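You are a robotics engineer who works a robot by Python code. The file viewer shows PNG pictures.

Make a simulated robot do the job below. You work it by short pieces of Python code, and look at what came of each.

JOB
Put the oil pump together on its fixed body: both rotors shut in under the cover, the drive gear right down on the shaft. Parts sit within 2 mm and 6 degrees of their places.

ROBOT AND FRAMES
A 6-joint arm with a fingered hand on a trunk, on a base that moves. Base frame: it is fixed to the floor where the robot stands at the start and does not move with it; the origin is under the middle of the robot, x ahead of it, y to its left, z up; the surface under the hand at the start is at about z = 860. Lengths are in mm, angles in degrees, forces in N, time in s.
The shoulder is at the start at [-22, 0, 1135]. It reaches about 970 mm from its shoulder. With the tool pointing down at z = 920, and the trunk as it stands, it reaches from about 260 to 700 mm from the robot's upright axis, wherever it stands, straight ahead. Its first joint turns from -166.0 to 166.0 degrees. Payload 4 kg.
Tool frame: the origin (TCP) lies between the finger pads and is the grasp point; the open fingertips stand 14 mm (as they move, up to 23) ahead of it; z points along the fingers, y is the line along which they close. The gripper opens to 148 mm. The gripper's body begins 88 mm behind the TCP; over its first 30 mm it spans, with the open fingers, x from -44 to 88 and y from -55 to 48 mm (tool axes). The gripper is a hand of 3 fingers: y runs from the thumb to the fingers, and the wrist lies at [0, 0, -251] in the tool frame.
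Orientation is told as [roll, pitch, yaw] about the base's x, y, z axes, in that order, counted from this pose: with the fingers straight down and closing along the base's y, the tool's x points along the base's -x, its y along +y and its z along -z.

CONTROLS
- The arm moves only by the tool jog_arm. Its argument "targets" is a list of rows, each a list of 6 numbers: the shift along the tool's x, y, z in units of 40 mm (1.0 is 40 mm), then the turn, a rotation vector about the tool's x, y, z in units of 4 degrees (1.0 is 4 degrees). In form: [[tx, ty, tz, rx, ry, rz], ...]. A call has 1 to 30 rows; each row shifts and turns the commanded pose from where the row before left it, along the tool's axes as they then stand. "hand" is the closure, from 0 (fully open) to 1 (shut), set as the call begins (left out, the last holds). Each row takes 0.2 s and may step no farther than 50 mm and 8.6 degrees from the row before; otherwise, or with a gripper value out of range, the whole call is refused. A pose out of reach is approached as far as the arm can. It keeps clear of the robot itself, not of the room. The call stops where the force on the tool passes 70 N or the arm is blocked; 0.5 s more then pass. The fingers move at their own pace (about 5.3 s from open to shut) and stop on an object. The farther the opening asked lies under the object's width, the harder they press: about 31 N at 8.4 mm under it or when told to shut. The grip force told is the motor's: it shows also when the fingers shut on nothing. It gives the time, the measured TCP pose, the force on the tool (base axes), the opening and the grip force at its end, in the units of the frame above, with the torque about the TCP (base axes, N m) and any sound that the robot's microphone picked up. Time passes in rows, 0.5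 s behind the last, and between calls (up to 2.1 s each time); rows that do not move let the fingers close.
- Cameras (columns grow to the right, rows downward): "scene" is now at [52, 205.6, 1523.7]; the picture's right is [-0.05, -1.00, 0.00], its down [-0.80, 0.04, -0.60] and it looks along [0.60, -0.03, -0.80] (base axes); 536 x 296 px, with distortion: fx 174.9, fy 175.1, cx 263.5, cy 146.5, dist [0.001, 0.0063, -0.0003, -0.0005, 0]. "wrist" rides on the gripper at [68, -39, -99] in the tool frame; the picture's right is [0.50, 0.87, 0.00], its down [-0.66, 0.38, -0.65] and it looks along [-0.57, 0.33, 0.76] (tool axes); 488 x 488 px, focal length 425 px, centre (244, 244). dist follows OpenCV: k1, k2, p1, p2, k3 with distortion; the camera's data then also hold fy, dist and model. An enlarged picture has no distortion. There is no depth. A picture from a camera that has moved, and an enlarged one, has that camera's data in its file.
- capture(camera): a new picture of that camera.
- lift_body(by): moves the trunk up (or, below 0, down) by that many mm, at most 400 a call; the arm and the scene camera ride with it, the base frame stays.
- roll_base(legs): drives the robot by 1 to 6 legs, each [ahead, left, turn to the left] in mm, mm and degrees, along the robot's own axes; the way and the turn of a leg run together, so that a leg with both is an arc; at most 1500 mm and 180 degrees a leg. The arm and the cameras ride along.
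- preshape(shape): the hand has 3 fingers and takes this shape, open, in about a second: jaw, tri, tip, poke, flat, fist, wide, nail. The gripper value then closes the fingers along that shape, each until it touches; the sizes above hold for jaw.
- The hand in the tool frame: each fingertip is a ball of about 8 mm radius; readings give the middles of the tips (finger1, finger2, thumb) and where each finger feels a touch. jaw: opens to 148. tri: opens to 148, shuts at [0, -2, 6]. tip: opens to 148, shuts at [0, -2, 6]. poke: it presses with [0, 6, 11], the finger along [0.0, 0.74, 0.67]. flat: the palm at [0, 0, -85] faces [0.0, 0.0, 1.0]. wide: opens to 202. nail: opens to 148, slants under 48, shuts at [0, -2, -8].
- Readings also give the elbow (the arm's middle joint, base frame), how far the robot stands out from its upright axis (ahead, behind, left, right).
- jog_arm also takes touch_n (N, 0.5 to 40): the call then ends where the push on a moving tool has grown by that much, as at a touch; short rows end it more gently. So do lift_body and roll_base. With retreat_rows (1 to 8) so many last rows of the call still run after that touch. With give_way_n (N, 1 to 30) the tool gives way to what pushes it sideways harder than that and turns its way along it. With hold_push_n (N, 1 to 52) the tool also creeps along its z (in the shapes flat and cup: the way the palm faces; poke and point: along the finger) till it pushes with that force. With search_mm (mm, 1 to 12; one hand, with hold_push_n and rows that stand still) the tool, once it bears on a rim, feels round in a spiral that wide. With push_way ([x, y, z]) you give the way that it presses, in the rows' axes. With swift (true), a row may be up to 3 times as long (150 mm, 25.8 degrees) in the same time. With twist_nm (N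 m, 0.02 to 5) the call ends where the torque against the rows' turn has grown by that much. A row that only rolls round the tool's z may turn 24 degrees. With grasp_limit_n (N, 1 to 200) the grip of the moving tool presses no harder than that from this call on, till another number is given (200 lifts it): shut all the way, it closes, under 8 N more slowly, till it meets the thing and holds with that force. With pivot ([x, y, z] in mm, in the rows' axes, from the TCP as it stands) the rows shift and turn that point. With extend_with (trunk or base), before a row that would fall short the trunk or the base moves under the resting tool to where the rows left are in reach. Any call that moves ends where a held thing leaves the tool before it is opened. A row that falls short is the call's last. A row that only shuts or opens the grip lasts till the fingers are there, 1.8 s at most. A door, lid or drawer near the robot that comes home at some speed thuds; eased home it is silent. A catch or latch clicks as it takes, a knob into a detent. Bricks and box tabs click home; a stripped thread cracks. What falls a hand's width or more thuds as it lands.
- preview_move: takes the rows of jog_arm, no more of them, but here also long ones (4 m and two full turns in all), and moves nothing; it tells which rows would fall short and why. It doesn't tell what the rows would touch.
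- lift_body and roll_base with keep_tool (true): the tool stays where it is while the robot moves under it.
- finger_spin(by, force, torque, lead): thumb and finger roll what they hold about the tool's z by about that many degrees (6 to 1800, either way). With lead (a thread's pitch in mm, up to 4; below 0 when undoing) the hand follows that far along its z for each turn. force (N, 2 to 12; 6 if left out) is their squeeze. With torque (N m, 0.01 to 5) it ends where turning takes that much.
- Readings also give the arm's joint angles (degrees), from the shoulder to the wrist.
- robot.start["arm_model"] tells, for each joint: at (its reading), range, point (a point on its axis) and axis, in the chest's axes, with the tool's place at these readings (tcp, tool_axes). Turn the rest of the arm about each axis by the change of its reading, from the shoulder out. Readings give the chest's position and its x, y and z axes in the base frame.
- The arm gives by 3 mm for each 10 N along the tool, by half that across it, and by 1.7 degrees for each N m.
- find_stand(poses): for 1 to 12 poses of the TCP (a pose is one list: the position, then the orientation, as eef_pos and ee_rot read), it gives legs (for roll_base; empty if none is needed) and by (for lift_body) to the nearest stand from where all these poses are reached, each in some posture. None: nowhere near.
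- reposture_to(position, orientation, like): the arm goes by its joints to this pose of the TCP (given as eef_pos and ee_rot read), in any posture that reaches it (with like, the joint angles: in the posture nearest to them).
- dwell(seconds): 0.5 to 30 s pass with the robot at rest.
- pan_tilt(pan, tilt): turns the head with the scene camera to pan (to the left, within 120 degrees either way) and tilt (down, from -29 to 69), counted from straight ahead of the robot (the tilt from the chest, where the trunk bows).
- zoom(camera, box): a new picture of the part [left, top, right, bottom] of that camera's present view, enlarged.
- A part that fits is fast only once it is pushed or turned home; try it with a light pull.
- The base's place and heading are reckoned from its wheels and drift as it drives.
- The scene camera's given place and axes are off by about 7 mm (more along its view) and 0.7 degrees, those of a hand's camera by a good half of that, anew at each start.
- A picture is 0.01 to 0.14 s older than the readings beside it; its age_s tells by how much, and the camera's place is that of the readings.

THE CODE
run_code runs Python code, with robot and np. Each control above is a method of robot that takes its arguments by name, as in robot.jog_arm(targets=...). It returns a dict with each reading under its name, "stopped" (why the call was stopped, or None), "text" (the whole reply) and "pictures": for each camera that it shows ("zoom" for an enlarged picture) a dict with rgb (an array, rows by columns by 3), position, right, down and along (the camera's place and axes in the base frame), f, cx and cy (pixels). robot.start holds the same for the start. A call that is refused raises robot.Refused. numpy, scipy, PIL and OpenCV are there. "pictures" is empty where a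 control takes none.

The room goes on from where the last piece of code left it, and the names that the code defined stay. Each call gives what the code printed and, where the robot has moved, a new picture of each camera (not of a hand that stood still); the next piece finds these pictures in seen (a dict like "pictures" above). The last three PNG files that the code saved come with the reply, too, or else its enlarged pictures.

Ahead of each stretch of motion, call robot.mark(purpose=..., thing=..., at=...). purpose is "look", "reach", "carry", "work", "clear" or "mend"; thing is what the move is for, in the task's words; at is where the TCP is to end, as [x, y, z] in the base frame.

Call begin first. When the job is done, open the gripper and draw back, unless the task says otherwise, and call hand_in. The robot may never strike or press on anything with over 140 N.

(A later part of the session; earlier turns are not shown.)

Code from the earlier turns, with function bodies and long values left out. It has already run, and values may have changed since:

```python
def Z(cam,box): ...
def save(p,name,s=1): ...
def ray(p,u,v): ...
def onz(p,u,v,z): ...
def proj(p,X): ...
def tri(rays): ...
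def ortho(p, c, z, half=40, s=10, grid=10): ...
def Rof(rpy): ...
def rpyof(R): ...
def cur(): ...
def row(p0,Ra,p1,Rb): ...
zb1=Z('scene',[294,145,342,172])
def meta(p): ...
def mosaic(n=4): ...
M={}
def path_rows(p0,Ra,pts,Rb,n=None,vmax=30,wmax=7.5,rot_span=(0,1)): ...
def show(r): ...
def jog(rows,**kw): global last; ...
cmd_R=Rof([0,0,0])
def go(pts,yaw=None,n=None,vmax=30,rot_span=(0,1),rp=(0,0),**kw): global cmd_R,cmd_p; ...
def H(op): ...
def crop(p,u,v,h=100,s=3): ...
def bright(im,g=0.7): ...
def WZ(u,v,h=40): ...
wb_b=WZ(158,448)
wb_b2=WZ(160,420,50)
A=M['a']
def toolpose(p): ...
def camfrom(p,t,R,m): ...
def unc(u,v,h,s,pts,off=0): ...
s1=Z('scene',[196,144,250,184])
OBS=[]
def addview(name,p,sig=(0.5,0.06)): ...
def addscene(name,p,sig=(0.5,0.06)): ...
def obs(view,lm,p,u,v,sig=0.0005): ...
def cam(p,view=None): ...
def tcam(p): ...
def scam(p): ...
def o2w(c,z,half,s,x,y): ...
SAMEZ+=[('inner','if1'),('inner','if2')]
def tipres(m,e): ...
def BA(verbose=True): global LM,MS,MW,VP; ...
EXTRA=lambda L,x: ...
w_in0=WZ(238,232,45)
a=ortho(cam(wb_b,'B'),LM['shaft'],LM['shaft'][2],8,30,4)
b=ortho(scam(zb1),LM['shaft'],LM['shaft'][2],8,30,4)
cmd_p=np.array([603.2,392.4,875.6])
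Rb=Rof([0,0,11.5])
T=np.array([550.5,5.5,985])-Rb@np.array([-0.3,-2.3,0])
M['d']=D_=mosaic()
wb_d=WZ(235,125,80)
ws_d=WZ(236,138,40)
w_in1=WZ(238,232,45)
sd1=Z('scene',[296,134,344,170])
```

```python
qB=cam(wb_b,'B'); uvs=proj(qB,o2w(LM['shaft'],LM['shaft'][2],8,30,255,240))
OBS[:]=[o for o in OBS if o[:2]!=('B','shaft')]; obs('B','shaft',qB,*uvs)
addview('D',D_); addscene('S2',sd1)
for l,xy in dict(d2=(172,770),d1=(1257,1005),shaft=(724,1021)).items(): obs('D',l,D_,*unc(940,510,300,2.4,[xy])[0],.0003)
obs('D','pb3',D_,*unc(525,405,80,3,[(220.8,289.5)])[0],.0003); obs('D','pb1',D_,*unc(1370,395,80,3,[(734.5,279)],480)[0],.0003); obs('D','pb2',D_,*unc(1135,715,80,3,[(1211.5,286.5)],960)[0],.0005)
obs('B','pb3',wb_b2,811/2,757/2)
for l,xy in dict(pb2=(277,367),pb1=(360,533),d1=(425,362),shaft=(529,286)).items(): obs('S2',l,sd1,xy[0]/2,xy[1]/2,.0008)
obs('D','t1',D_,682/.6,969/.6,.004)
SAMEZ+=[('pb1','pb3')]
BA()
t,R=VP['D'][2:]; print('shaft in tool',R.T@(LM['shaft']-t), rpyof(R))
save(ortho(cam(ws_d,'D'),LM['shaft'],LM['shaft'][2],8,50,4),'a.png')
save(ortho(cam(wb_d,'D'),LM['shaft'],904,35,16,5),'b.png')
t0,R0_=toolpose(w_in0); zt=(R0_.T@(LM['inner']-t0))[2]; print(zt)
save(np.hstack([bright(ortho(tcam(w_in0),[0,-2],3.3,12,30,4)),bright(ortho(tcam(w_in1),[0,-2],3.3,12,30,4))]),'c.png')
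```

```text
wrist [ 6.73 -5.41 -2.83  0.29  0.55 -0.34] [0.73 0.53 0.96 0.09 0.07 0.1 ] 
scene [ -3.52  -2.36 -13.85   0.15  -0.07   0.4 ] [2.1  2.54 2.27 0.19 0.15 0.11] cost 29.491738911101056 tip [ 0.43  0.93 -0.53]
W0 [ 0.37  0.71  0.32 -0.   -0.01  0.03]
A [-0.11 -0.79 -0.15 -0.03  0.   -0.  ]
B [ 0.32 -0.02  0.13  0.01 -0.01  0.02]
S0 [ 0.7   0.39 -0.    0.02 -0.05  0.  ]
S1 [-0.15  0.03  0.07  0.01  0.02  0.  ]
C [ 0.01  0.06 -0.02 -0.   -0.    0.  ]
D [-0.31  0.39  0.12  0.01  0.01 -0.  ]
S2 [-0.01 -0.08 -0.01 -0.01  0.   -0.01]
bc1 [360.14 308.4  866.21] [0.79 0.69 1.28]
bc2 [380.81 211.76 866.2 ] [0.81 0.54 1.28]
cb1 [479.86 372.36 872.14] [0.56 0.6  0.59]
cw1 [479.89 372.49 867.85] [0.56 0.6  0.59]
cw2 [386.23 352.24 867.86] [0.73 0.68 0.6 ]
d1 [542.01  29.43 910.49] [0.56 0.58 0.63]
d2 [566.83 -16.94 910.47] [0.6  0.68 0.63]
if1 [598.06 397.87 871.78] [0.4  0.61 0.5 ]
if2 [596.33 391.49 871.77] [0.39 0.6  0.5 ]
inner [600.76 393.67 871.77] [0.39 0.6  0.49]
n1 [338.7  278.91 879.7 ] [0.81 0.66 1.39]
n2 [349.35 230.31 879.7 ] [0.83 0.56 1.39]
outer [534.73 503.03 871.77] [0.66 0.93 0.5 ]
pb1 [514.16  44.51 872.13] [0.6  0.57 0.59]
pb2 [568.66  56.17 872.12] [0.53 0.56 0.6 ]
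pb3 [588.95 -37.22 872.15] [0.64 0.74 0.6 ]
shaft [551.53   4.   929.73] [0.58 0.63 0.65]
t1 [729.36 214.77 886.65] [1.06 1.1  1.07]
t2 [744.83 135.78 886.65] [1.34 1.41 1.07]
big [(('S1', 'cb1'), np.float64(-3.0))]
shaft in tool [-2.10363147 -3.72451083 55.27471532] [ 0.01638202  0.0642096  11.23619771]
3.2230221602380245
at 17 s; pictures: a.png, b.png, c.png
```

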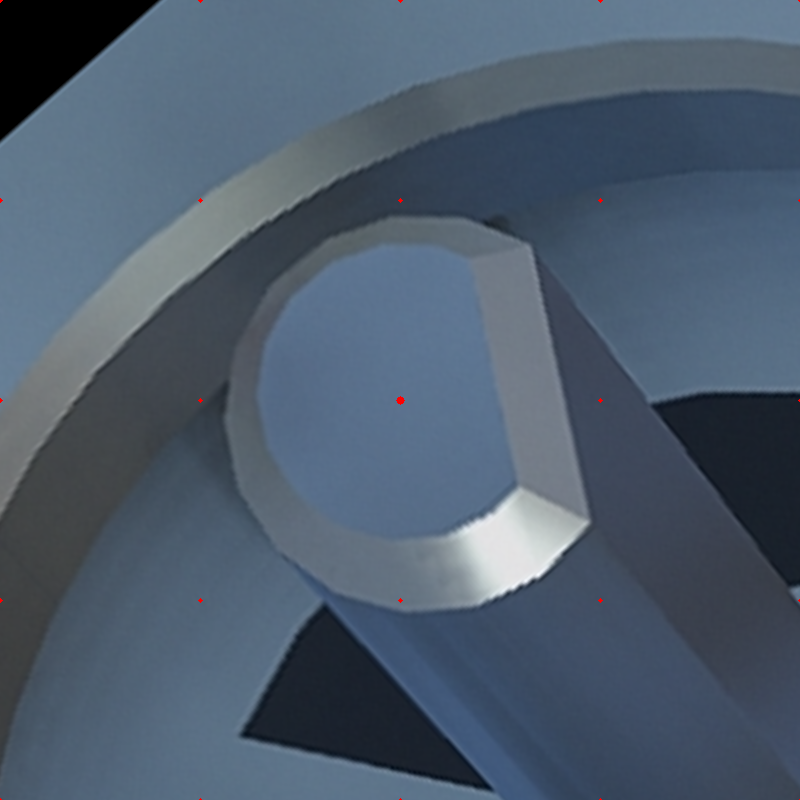

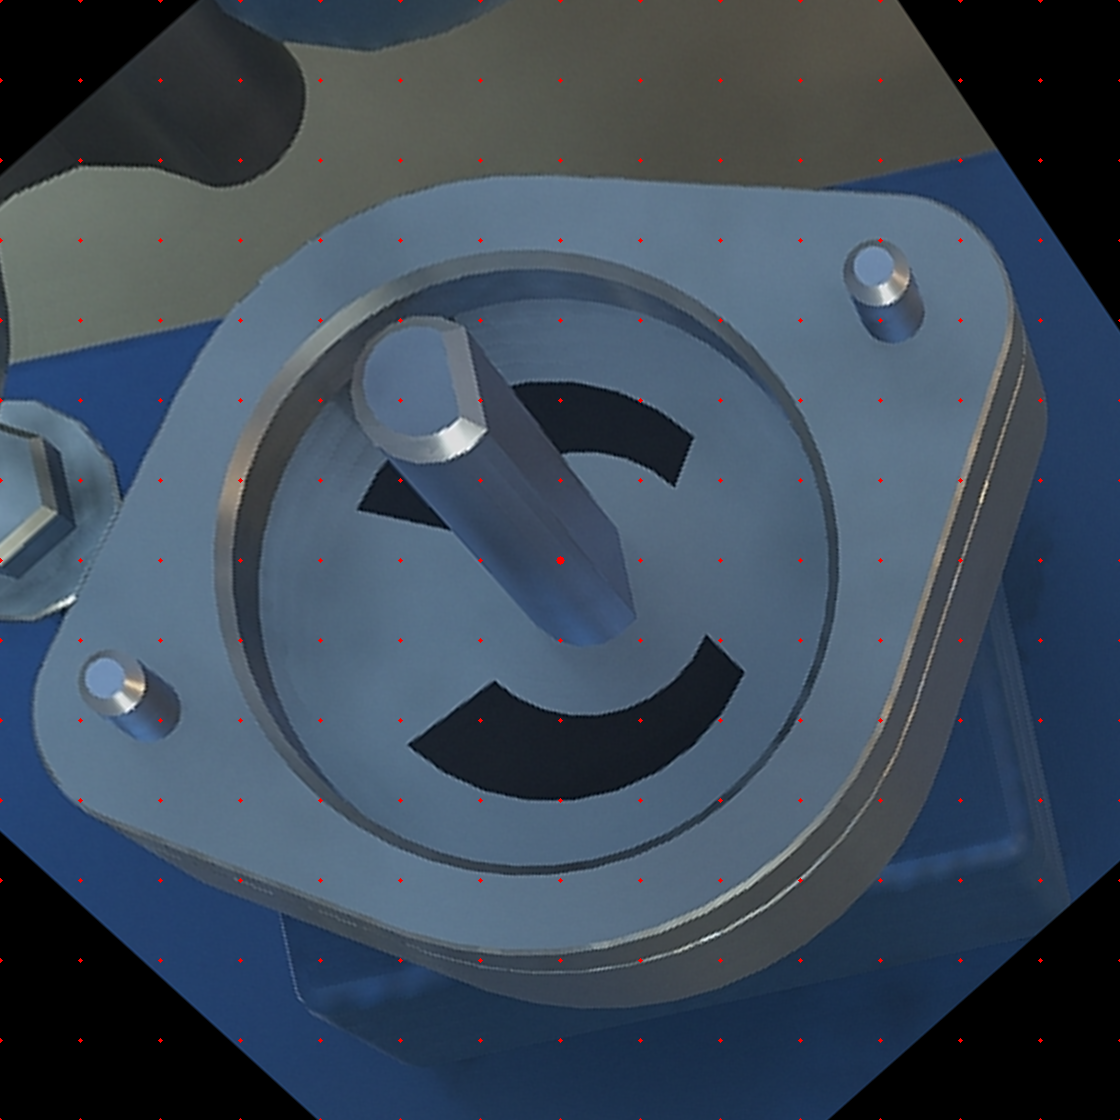

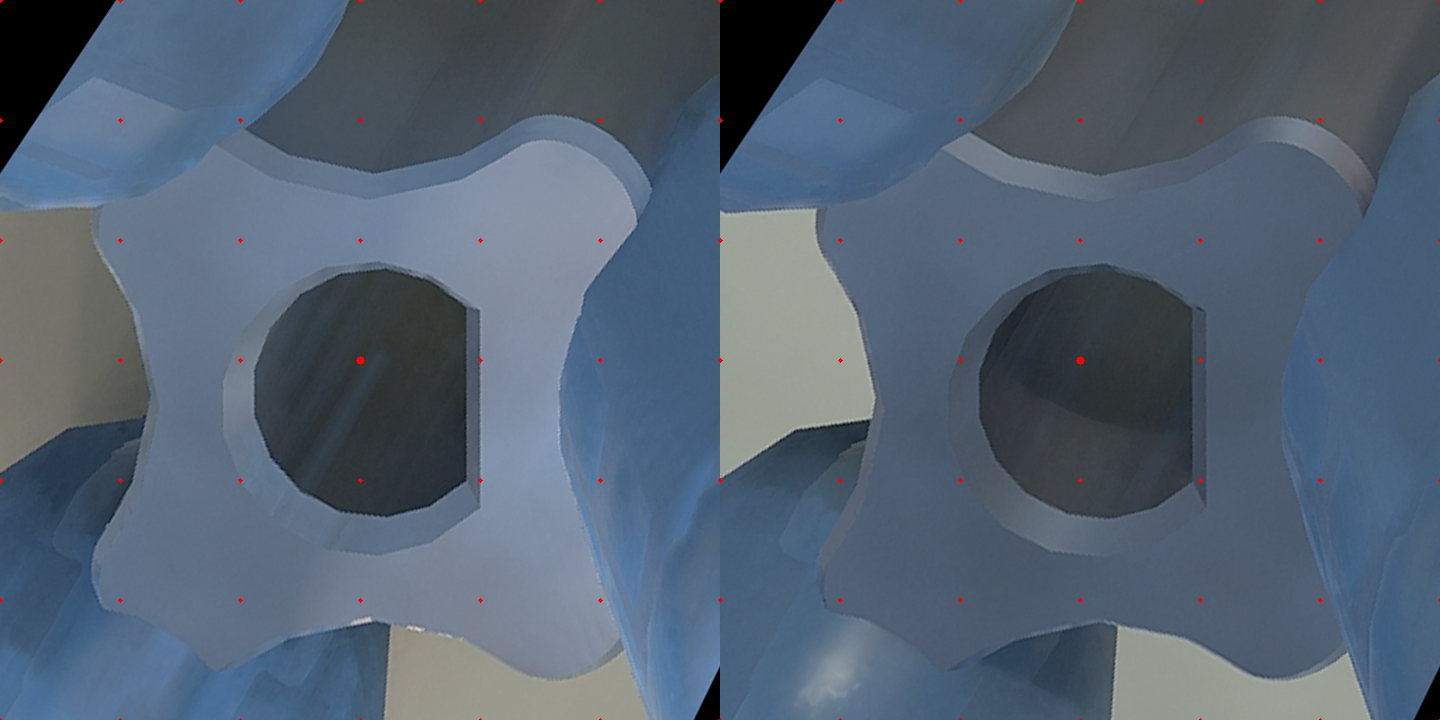

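```python
SH=LM['shaft']+np.array([.18,-.16,0]); ZB=904.6
T=cmd_p+cmd_R@np.array([-0.58,-1.41,36])
r=go([T],yaw=12.25,vmax=14)
E_=mosaic(); M['e']=E_; print(toolpose(E_)[0])
save(crop(E_,950,760,330,2),'a.png')
save(ortho(cam(E_),SH,ZB,35,16,5),'b.png')
se=Z('scene',[300,140,340,168]); save(se,'c.png',2)
```

```text
time: 18.0
eef_pos: [551.1, 7.0, 949.0]
ee_rot: [0.1, 0.0, 12.3]
contact_force: [-1.0, 0.0, 0.1]
torque: [0.0, 0.0, 0.02]
grip_width: 17.3
finger_force: 11.9
shape: jaw
fingertips: [[13.9, 7.3, 4.9], [-12.7, 6.6, 5.9], [-0.2, -15.8, 4.7]]
touch: [[9.6, 3.8, 5.0], [-9.8, 5.4, 6.4], [-0.3, -11.5, 5.1]]
joint angles: [5.9, 25.2, 0.0, 106.1, 1.0, 41.8, -108.8]
elbow: [291.3, 35.5, 1431.4]
joints allow a turn about the tool's z of: [280.0, -60.0]
trunk travel left (down, up): [-284.0, 33.0]
robot x, y, heading: [84.5, 52.3, 0.2]
stands out: [518.0, 271.0, 339.0, 260.0]
chest position: [32.9, 54.6, 1138.8]
chest axes: [[0.9925, 0.0005, -0.1223], [-0.0005, 1.0, -0.0001], [0.1223, 0.0001, 0.9925]]
head pan, tilt: [-3.1, 52.8]
cmd [550.59694146   6.42795601 949.        ] [ 0.    0.   12.25] rows 4
[551.02385956   5.99088907 948.88702401]
at 18 s; pictures: scene, wrist, a.png, b.png, c.png
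```

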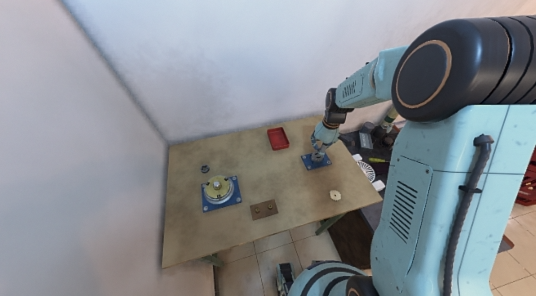

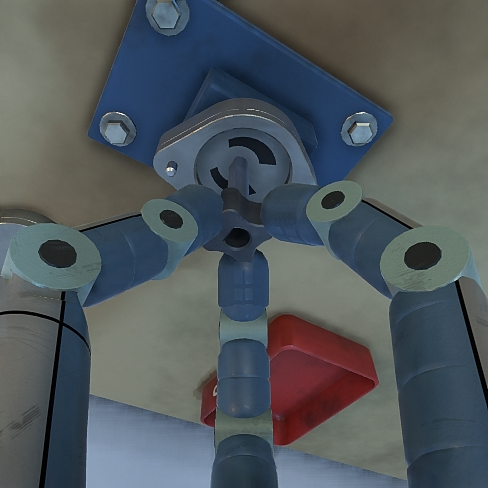

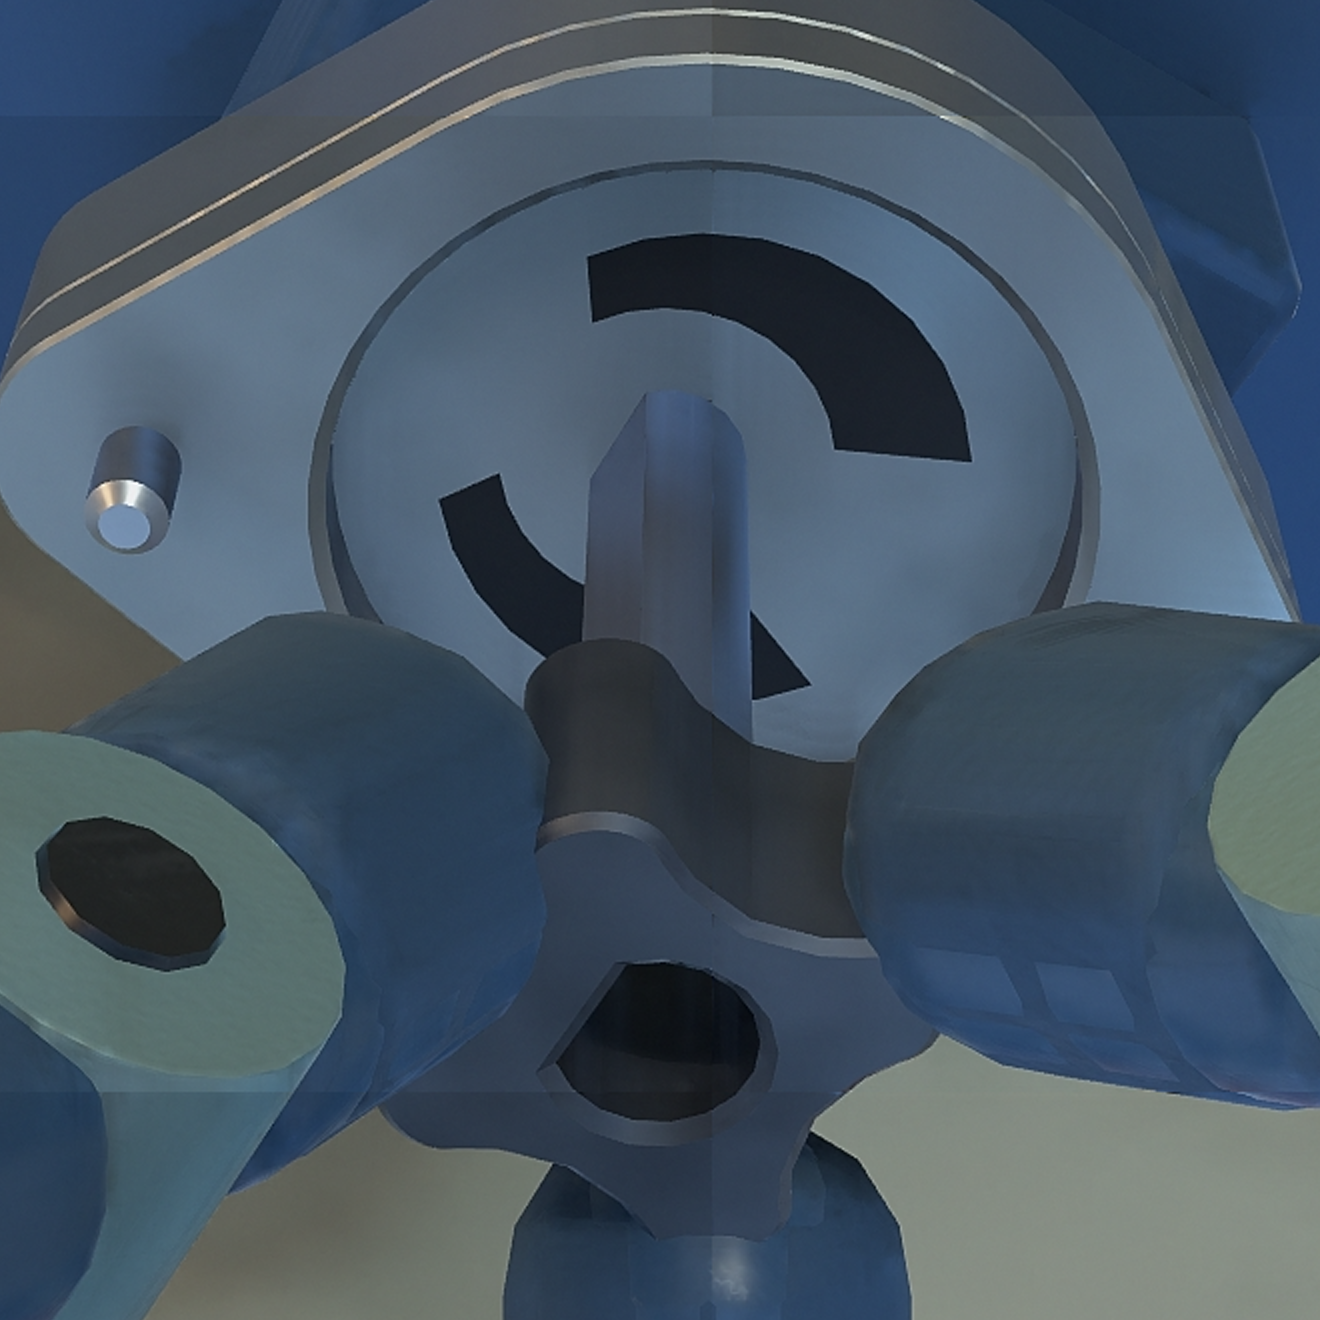

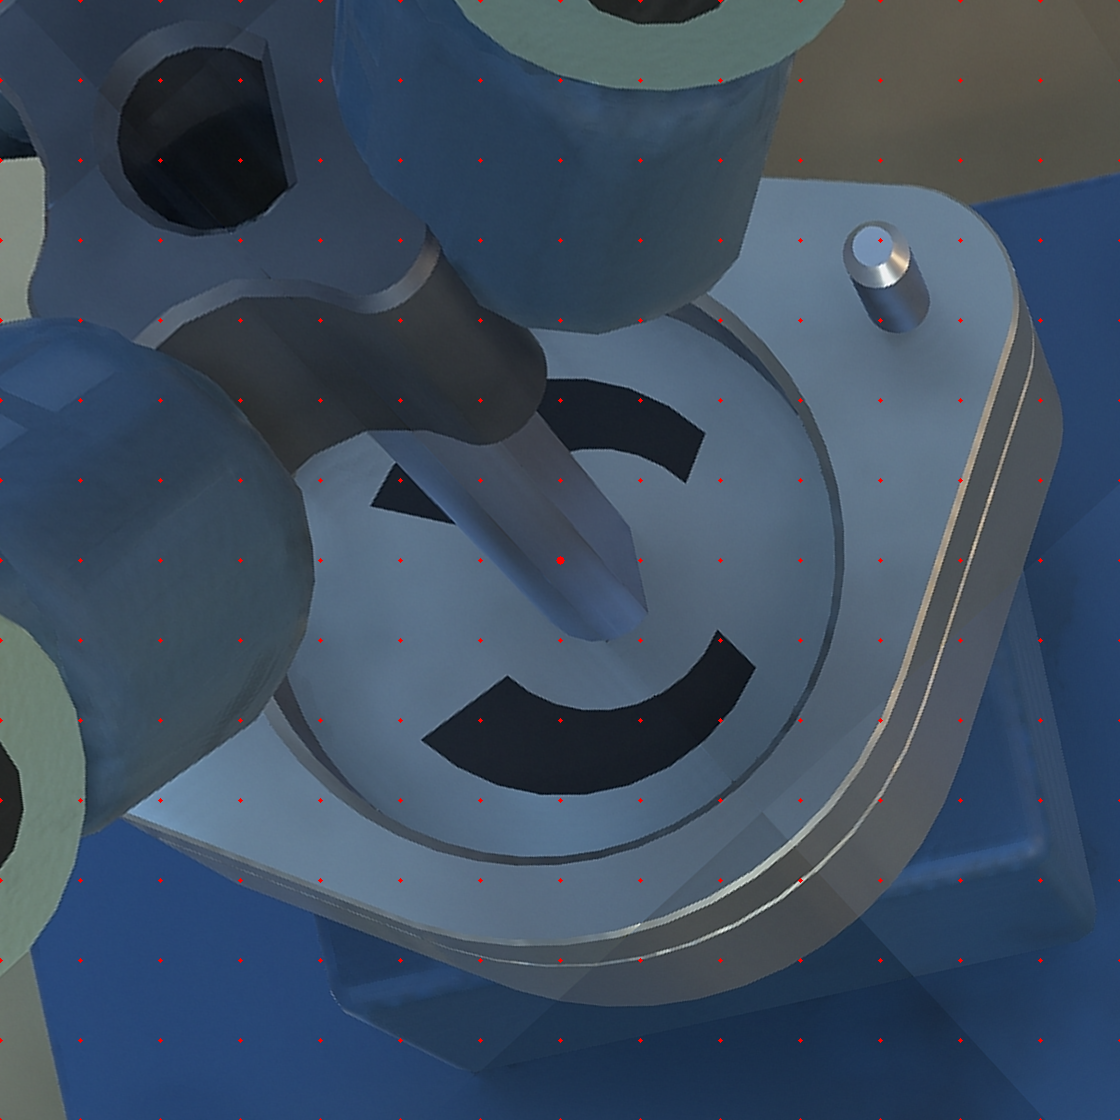

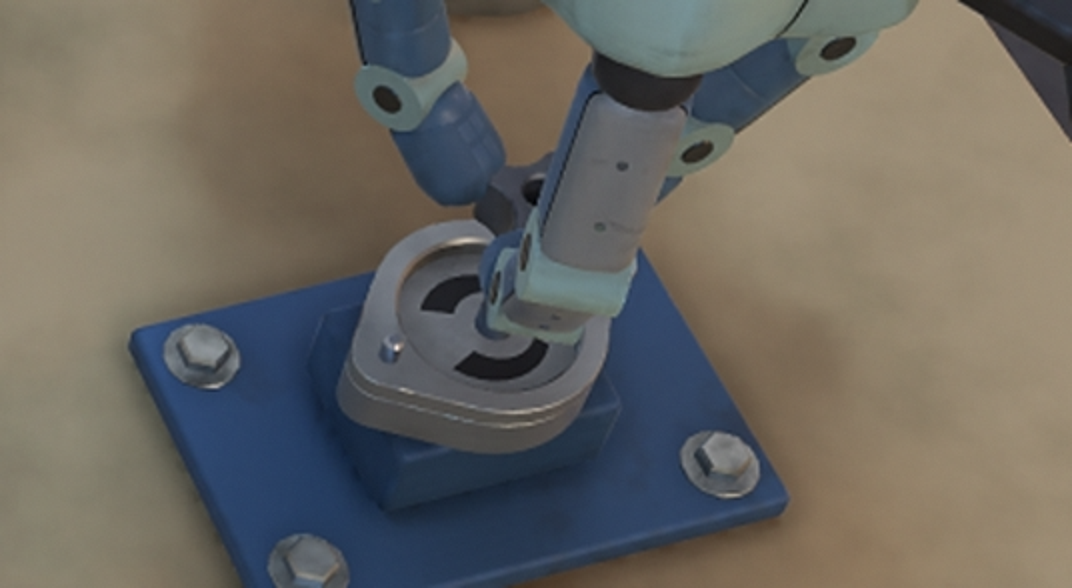

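```python
addview('E',E_)
PD=[(641,494),(649,565),(901,699),(1042,711),(556,731),(495,762),(883,960)]
PE=[(587,257),(592,322),(834,449),(972,462),(499,473),(439,499),(812,685)]
for i,(a,b) in enumerate(zip(PD,PE)):
    obs('D',f'po{i}',D_,*unc(940,510,300,2.4,[a])[0],.0003); obs('E',f'po{i}',E_,*unc(950,760,330,2,[b])[0],.0003)
    if i: SAMEZ.append(('po0',f'po{i}'))
obs('E','d2',E_,*unc(950,760,330,2,[(124,527)])[0],.0003)
for l,a,b in (('sf1',(706,641),(647,393)),('sf2',(650,737),(592,480))):
    obs('D',l,D_,*unc(940,510,300,2.4,[a])[0],.0005); obs('E',l,E_,*unc(950,760,330,2,[b])[0],.0005); SAMEZ.append(('po0',l))
qD=cam(D_,'D'); OBS[:]=[o for o in OBS if o[:2]!=('D','shaft')]; obs('D','shaft',qD,*proj(qD,SH),.0003)
for i,xy in {4:None,6:(462,209),3:(496,270),2:(516,254),1:(582,237),0:(595,248)}.items():
    if xy: obs('S1',f'po{i}',zb1,xy[0]/2,xy[1]/2,.0006)
BA(False)
print({k:LM[k].round(2) for k in ('shaft','d1','d2','po0','sf1','sf2')})
t,R=VP['E'][2:]; print('shaft in tool',R.T@(LM['shaft']-t), rpyof(R))
```

```text
wrist [ 6.82 -5.45 -2.9   0.32  0.52 -0.38] [0.71 0.51 0.91 0.09 0.07 0.09] 
scene [ -3.27  -2.53 -14.07   0.15  -0.08   0.36] [2.07 2.53 2.19 0.19 0.15 0.1 ] cost 34.50990034308214 tip [ 0.43  0.95 -0.51]
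W0 [ 0.39  0.56  0.39 -0.01 -0.01  0.03]
A [-0.11 -0.85 -0.13 -0.03  0.   -0.  ]
B [ 0.4  -0.02  0.19  0.01 -0.01  0.03]
S0 [ 0.68  0.38 -0.    0.02 -0.05  0.01]
S1 [-0.16  0.04  0.05  0.01  0.02  0.  ]
C [ 0.02  0.05 -0.02 -0.   -0.    0.  ]
D [ 0.04  0.2   0.25 -0.    0.    0.01]
S2 [-0.   -0.09  0.01 -0.02 -0.   -0.01]
E [-0.46  0.24 -0.22  0.02  0.01 -0.02]
big [(('S1', 'cb1'), np.float64(-3.1))]
{'shaft': array([552.07,   3.61, 929.86]), 'd1': array([542.34,  29.17, 910.63]), 'd2': array([567.27, -17.13, 910.63]), 'po0': array([546.27,  -6.84, 899.96]), 'sf1': array([5.4974e+02, 1.6000e-01, 8.9996e+02]), 'sf2': array([555.27,   1.37, 899.96])}
shaft in tool [-0.92986376 -2.89289296 18.79819304] [ 0.04281685  0.03942315 12.252013  ]
at 18 s; pictures: none, as the robot has not moved
```

```python
def dz(d,x=0,y=0,rz=0): return [x/40,y/40,d/40,0,0,rz/4]
rows=[dz(2,.5,-.3)]+[dz(1.2)]*4+[dz(2)]+[dz(3)]*6+[dz(2.2)]
r=jog(rows,touch_n=5); show(r)
w=WZ(240,215,100); save(bright(w['rgb']),'a.png',2); print(toolpose(w)[0])
```

```text
time: 21.0
eef_pos: [550.5, 5.9, 921.6]
ee_rot: [0.1, 0.0, 12.2]
contact_force: [0.0, 0.0, -0.9]
torque: [-0.04, 0.01, 0.02]
grip_width: 17.3
finger_force: 12.2
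shape: jaw
fingertips: [[13.9, 7.3, 4.9], [-12.7, 6.6, 5.9], [-0.2, -15.8, 4.7]]
touch: [[8.5, 3.9, 5.5], [-8.6, 4.9, 6.8], [0.2, -10.9, 5.3]]
joint angles: [5.9, 28.1, 0.0, 106.8, 1.1, 38.1, -108.9]
elbow: [312.3, 34.6, 1418.3]
joints allow a turn about the tool's z of: [280.0, -60.0]
trunk travel left (down, up): [-284.0, 33.0]
robot x, y, heading: [84.5, 52.3, 0.2]
stands out: [517.0, 271.0, 338.0, 260.0]
chest position: [32.9, 54.5, 1138.8]
chest axes: [[0.9925, 0.0005, -0.1223], [-0.0005, 1.0, 0.0], [0.1223, 0.0001, 0.9925]]
head pan, tilt: [-3.1, 52.8]
[550.83417285   5.55377051 920.2349521 ]
at 21 s; pictures: scene, wrist, a.png
```

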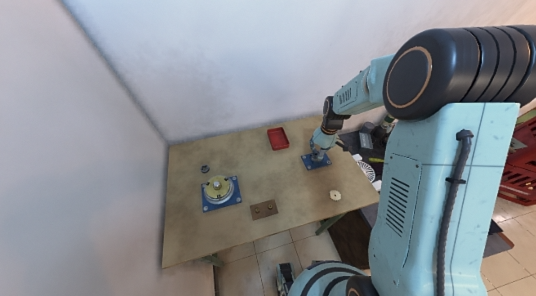

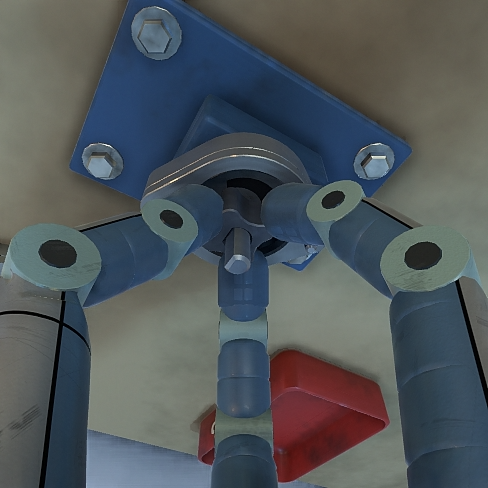

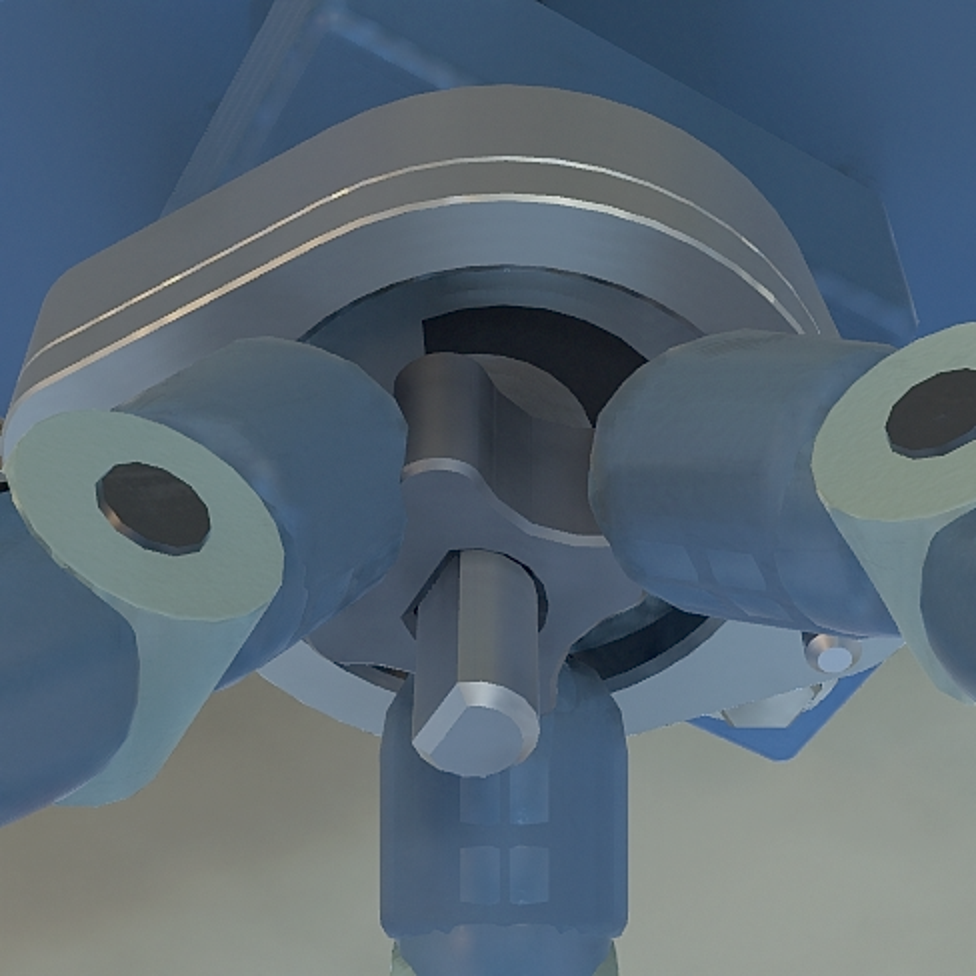

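```python
cmd_p=cmd_p+cmd_R@np.array([.5,-.3,29])
robot.mark(purpose='clear',thing='inner rotor',at=[float(x) for x in cmd_p])
r=jog([dz(0)],hand=H(27)); show(r)
w=WZ(240,215,100); save(bright(w['rgb']),'a.png',2); print(toolpose(w)[0])
save(bright(ortho(cam(w),LM['shaft'],912,20,22,4)),'b.png')
print('clutch top',tri([ray(cam(A,'A'),1024/.6,527/.6),ray(scam(s1),440/2,581/2)]))
print('claw',tri([ray(cam(A,'A'),1068/.6,577/.6),ray(scam(s1),289/2,565/2)]))
for z in (895,905,915): print(z,onz(cam(A,'A'),960/.6,585/.6,z),onz(scam(s1),400/2,476/2,z))
```

```text
time: 22.3
eef_pos: [551.3, 6.4, 920.8]
ee_rot: [0.0, 0.0, 12.2]
contact_force: [-0.9, 0.3, 1.6]
mean force: [-0.11, 0.27, 0.46]
torque: [0.01, -0.02, -0.01]
grip_width: 26.1
finger_force: 0.1
shape: jaw
fingertips: [[16.9, 9.1, 5.7], [-16.3, 8.4, 6.3], [0.3, -21.1, 5.2]]
touch: [[18.7, 6.8, 14.4], [-18.2, 7.0, 15.1], [-1.0, -23.6, 15.3]]
joint angles: [5.9, 28.1, 0.0, 106.8, 1.1, 38.1, -108.9]
elbow: [311.4, 32.2, 1421.7]
joints allow a turn about the tool's z of: [280.0, -60.0]
trunk travel left (down, up): [-284.0, 33.0]
robot x, y, heading: [84.5, 52.3, 0.2]
stands out: [517.0, 271.0, 338.0, 260.0]
chest position: [32.8, 54.5, 1138.8]
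chest axes: [[0.9925, 0.0005, -0.1222], [-0.0005, 1.0, 0.0], [0.1222, 0.0001, 0.9925]]
head pan, tilt: [-3.1, 52.8]
[550.82287591   5.43212809 920.59618185]
clutch top (array([418.68457027, 422.20443871, 950.11608404]), [0.392002962287691, 0.39200296228784376])
claw (array([431.68507042, 464.36581959, 937.97179758]), [0.10561788529448196, 0.10561788529453793])
895 [476.15022265 467.86225384 895.        ] [478.8055201  451.62698874 895.        ]
905 [471.2860653 459.4509672 905.       ] [473.38138472 448.71452447 905.        ]
915 [466.42190795 451.03968056 915.        ] [467.95724935 445.8020602  915.        ]
at 22 s; pictures: scene, wrist, a.png, b.png
```

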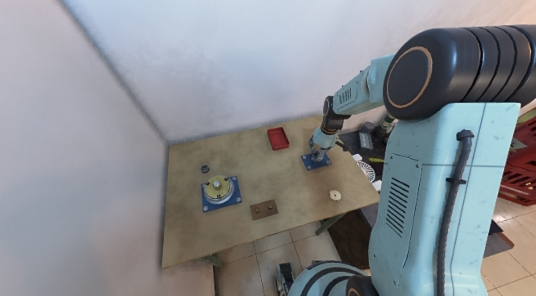

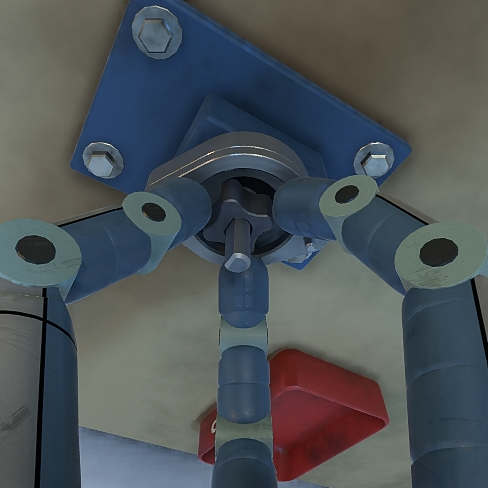

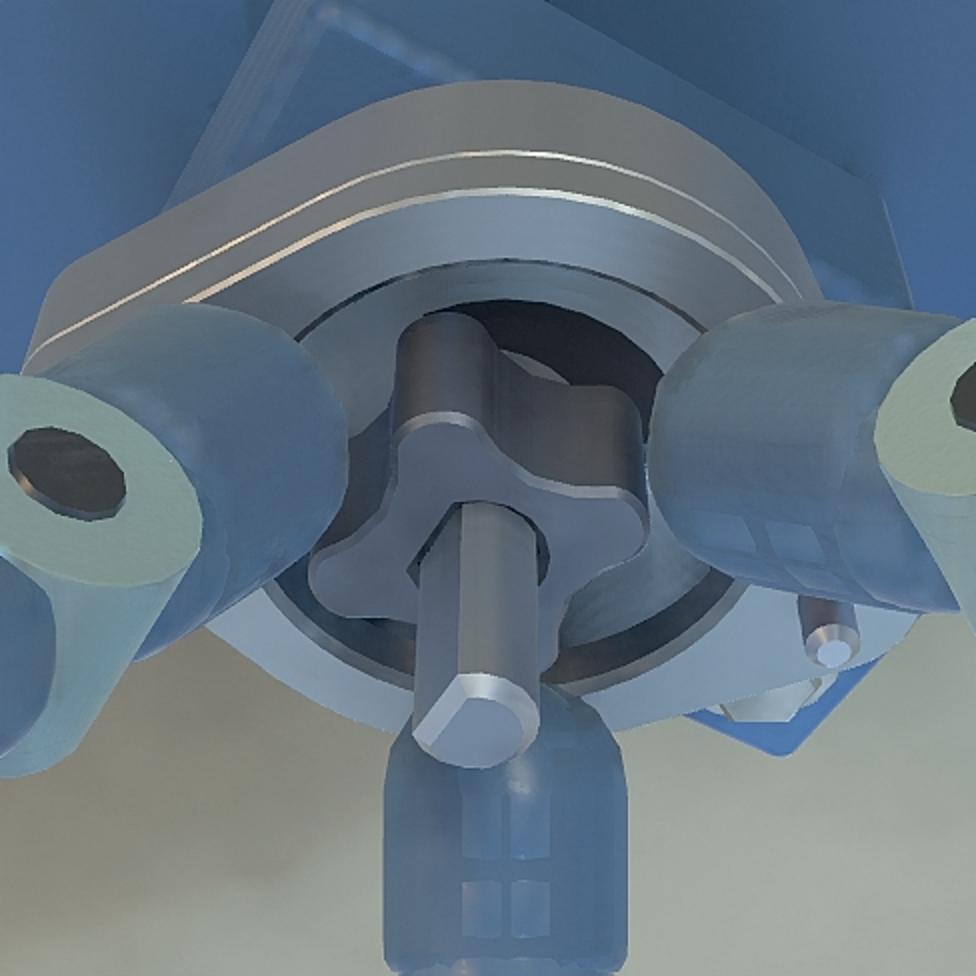

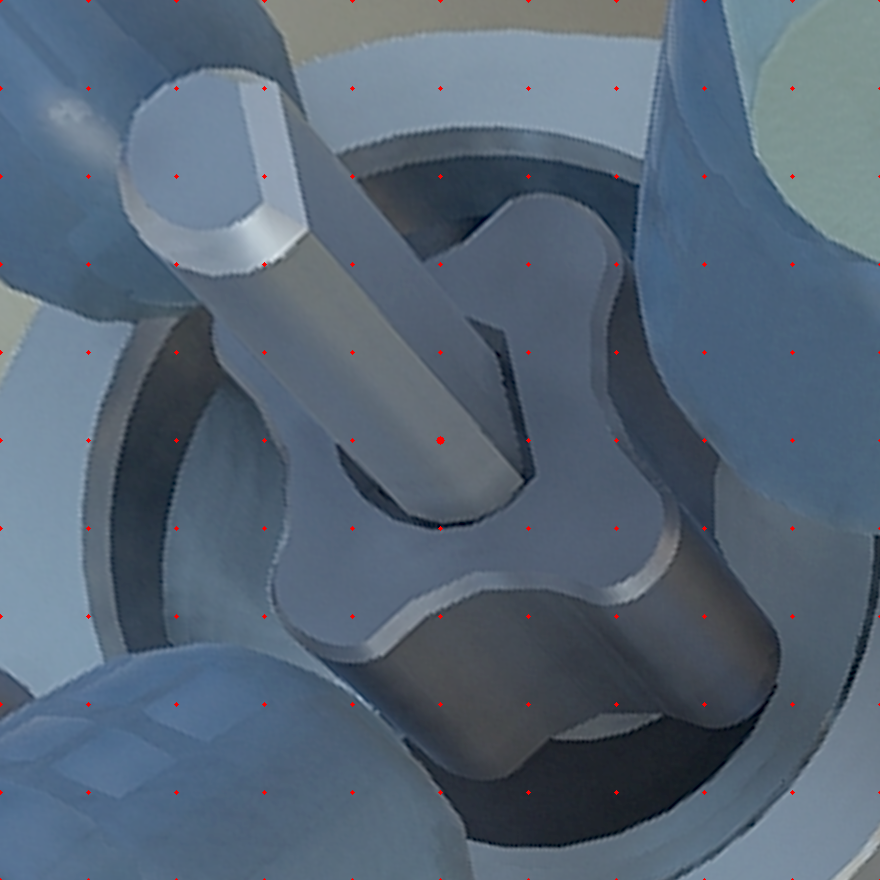

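```python
w_seat=w
save(bright(ortho(cam(A,'A'),LM['outer'],871.8,24,20,4)),'a.png'); print(LM['outer'])
save(ortho(cam(wb_d,'D'),LM['shaft'],905,35,16,5),'b.png')
```

```text
[534.58736224 502.95647193 871.76555185]
at 22 s; pictures: a.png, b.png
```

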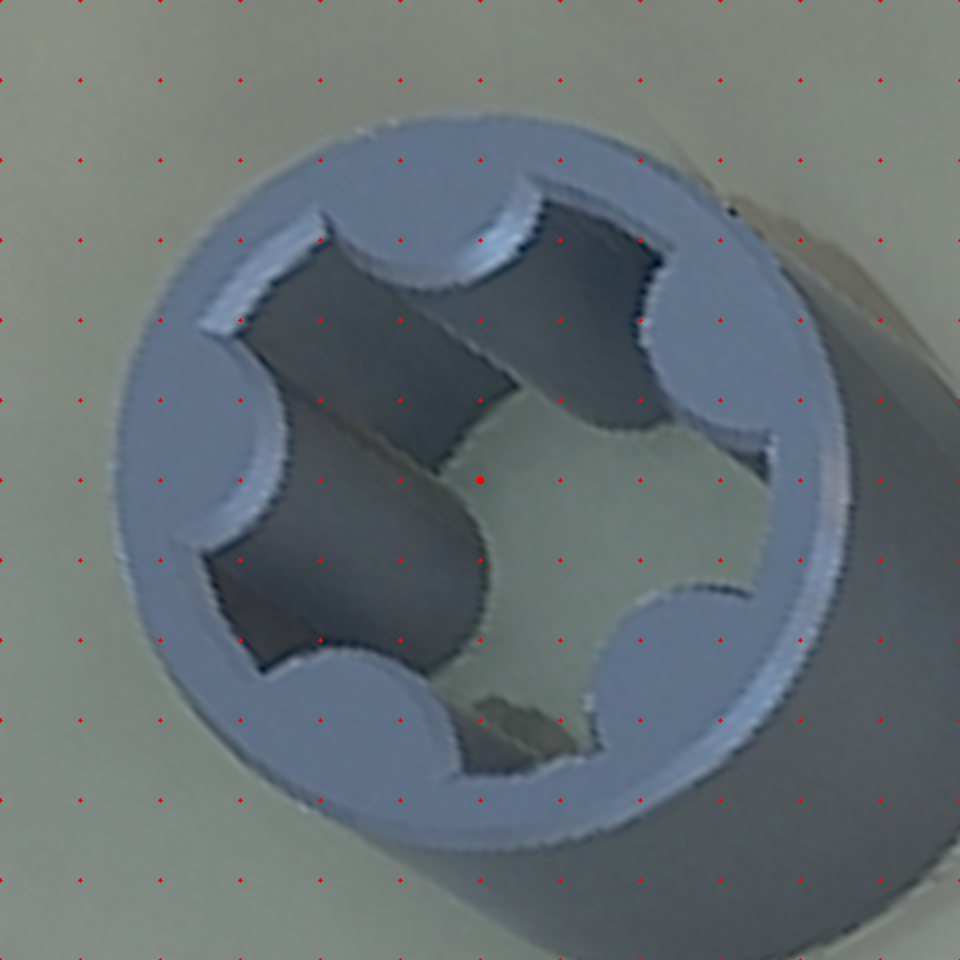

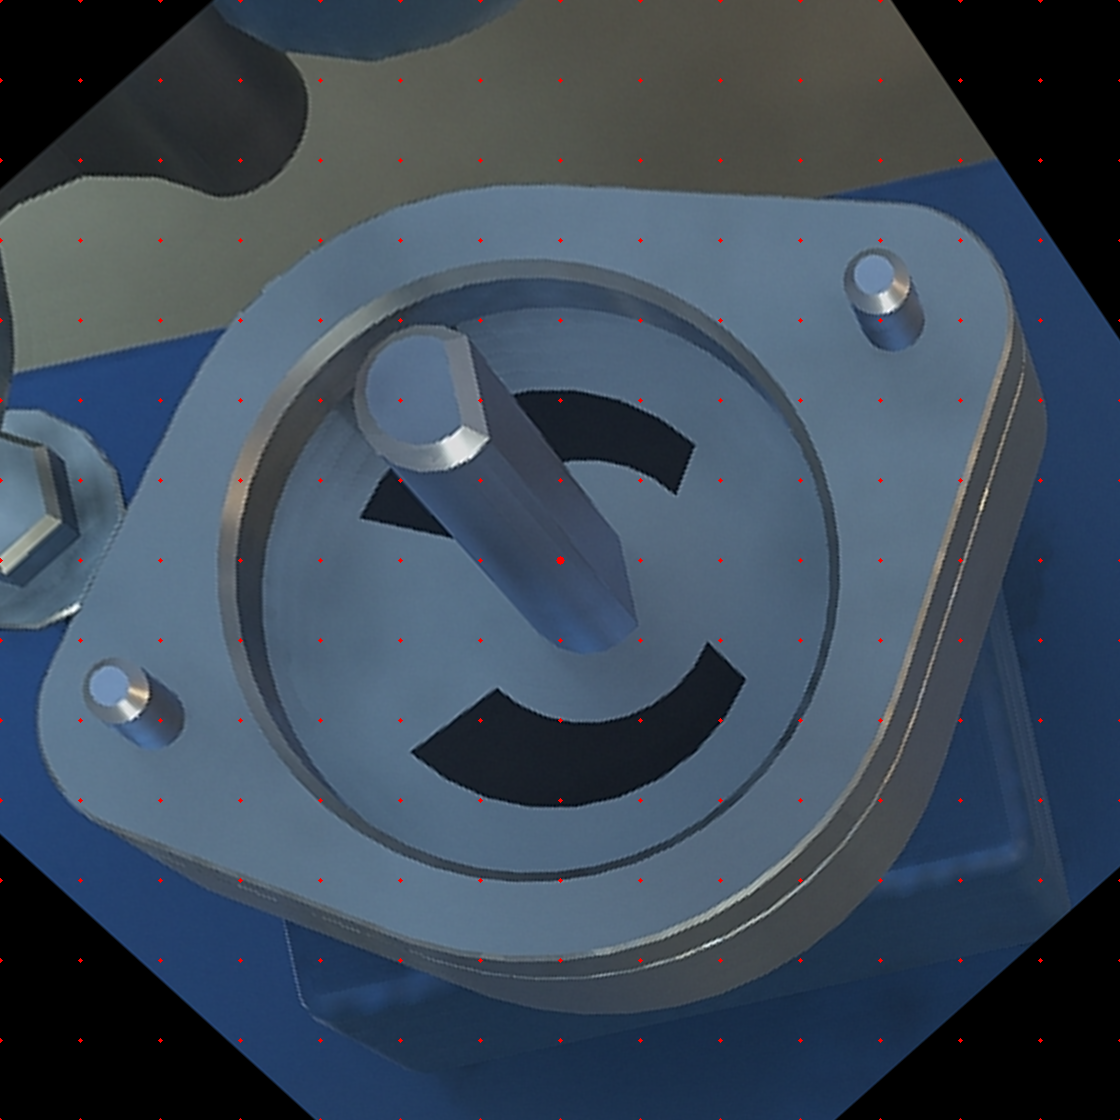

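```python
robot.mark(purpose='clear',thing='inner rotor',at=[float(cmd_p[0]),float(cmd_p[1]),932])
r=go([[cmd_p[0],cmd_p[1],932]],n=2)
T=np.array([534.7,503.0,900])
robot.mark(purpose='reach',thing='outer rotor',at=[534.7,503.0,876])
r=go([[cmd_p[0],cmd_p[1],965],[cmd_p[0],cmd_p[1]+10,1000],[T[0],T[1]-10,1000],[T[0],T[1],950],T],yaw=13,vmax=36,hand=H(54))
F_=mosaic(); M['f']=F_; print(toolpose(F_)[0])
save(bright(ortho(cam(F_),LM['outer'],871.8,24,24,4)),'a.png')
```

```text
time: 23.2
eef_pos: [550.7, 6.7, 931.6]
ee_rot: [0.1, 0.0, 12.2]
contact_force: [-0.1, 0.6, 0.5]
torque: [-0.02, 0.01, 0.0]
grip_width: 27.5
finger_force: 0.0
shape: jaw
fingertips: [[18.3, 10.1, 5.8], [-17.8, 9.8, 5.6], [0.3, -21.1, 5.2]]
joint angles: [5.9, 26.8, 0.0, 106.6, 1.1, 39.6, -108.9]
elbow: [305.2, 34.6, 1424.2]
joints allow a turn about the tool's z of: [280.0, -60.0]
trunk travel left (down, up): [-284.0, 33.0]
robot x, y, heading: [84.5, 52.3, 0.2]
stands out: [518.0, 271.0, 338.0, 260.0]
chest position: [33.0, 54.5, 1138.8]
chest axes: [[0.9925, 0.0005, -0.1224], [-0.0005, 1.0, 0.0], [0.1224, 0.0, 0.9925]]
head pan, tilt: [-3.1, 52.8]
cmd [550.1719792    6.02869784 932.        ] [ 0.    0.   12.25] rows 2
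time: 28.3
eef_pos: [535.3, 503.0, 899.6]
ee_rot: [0.2, -0.1, 13.2]
contact_force: [0.1, -0.1, -0.4]
torque: [0.01, -0.01, -0.01]
grip_width: 55.0
finger_force: 0.1
shape: jaw
fingertips: [[30.2, 18.8, 6.2], [-29.7, 17.4, 6.2], [-0.4, -35.3, 5.1]]
joint angles: [-43.7, 52.8, 0.0, 64.2, -5.6, 58.0, -56.6]
elbow: [319.3, 279.3, 1301.4]
joints allow a turn about the tool's z of: [220.0, -110.0]
trunk travel left (down, up): [-284.0, 33.0]
robot x, y, heading: [84.5, 52.3, 0.2]
stands out: [510.0, 271.0, 505.0, 260.0]
chest position: [32.9, 54.5, 1138.8]
chest axes: [[0.9925, 0.0005, -0.1223], [-0.0005, 1.0, 0.0], [0.1223, 0.0, 0.9925]]
head pan, tilt: [-3.1, 52.8]
cmd [534.7 503.  900. ] [ 0.  0. 13.] rows 24
[535.48791148 502.57782499 900.25052326]
at 28 s; pictures: scene, wrist, a.png
```

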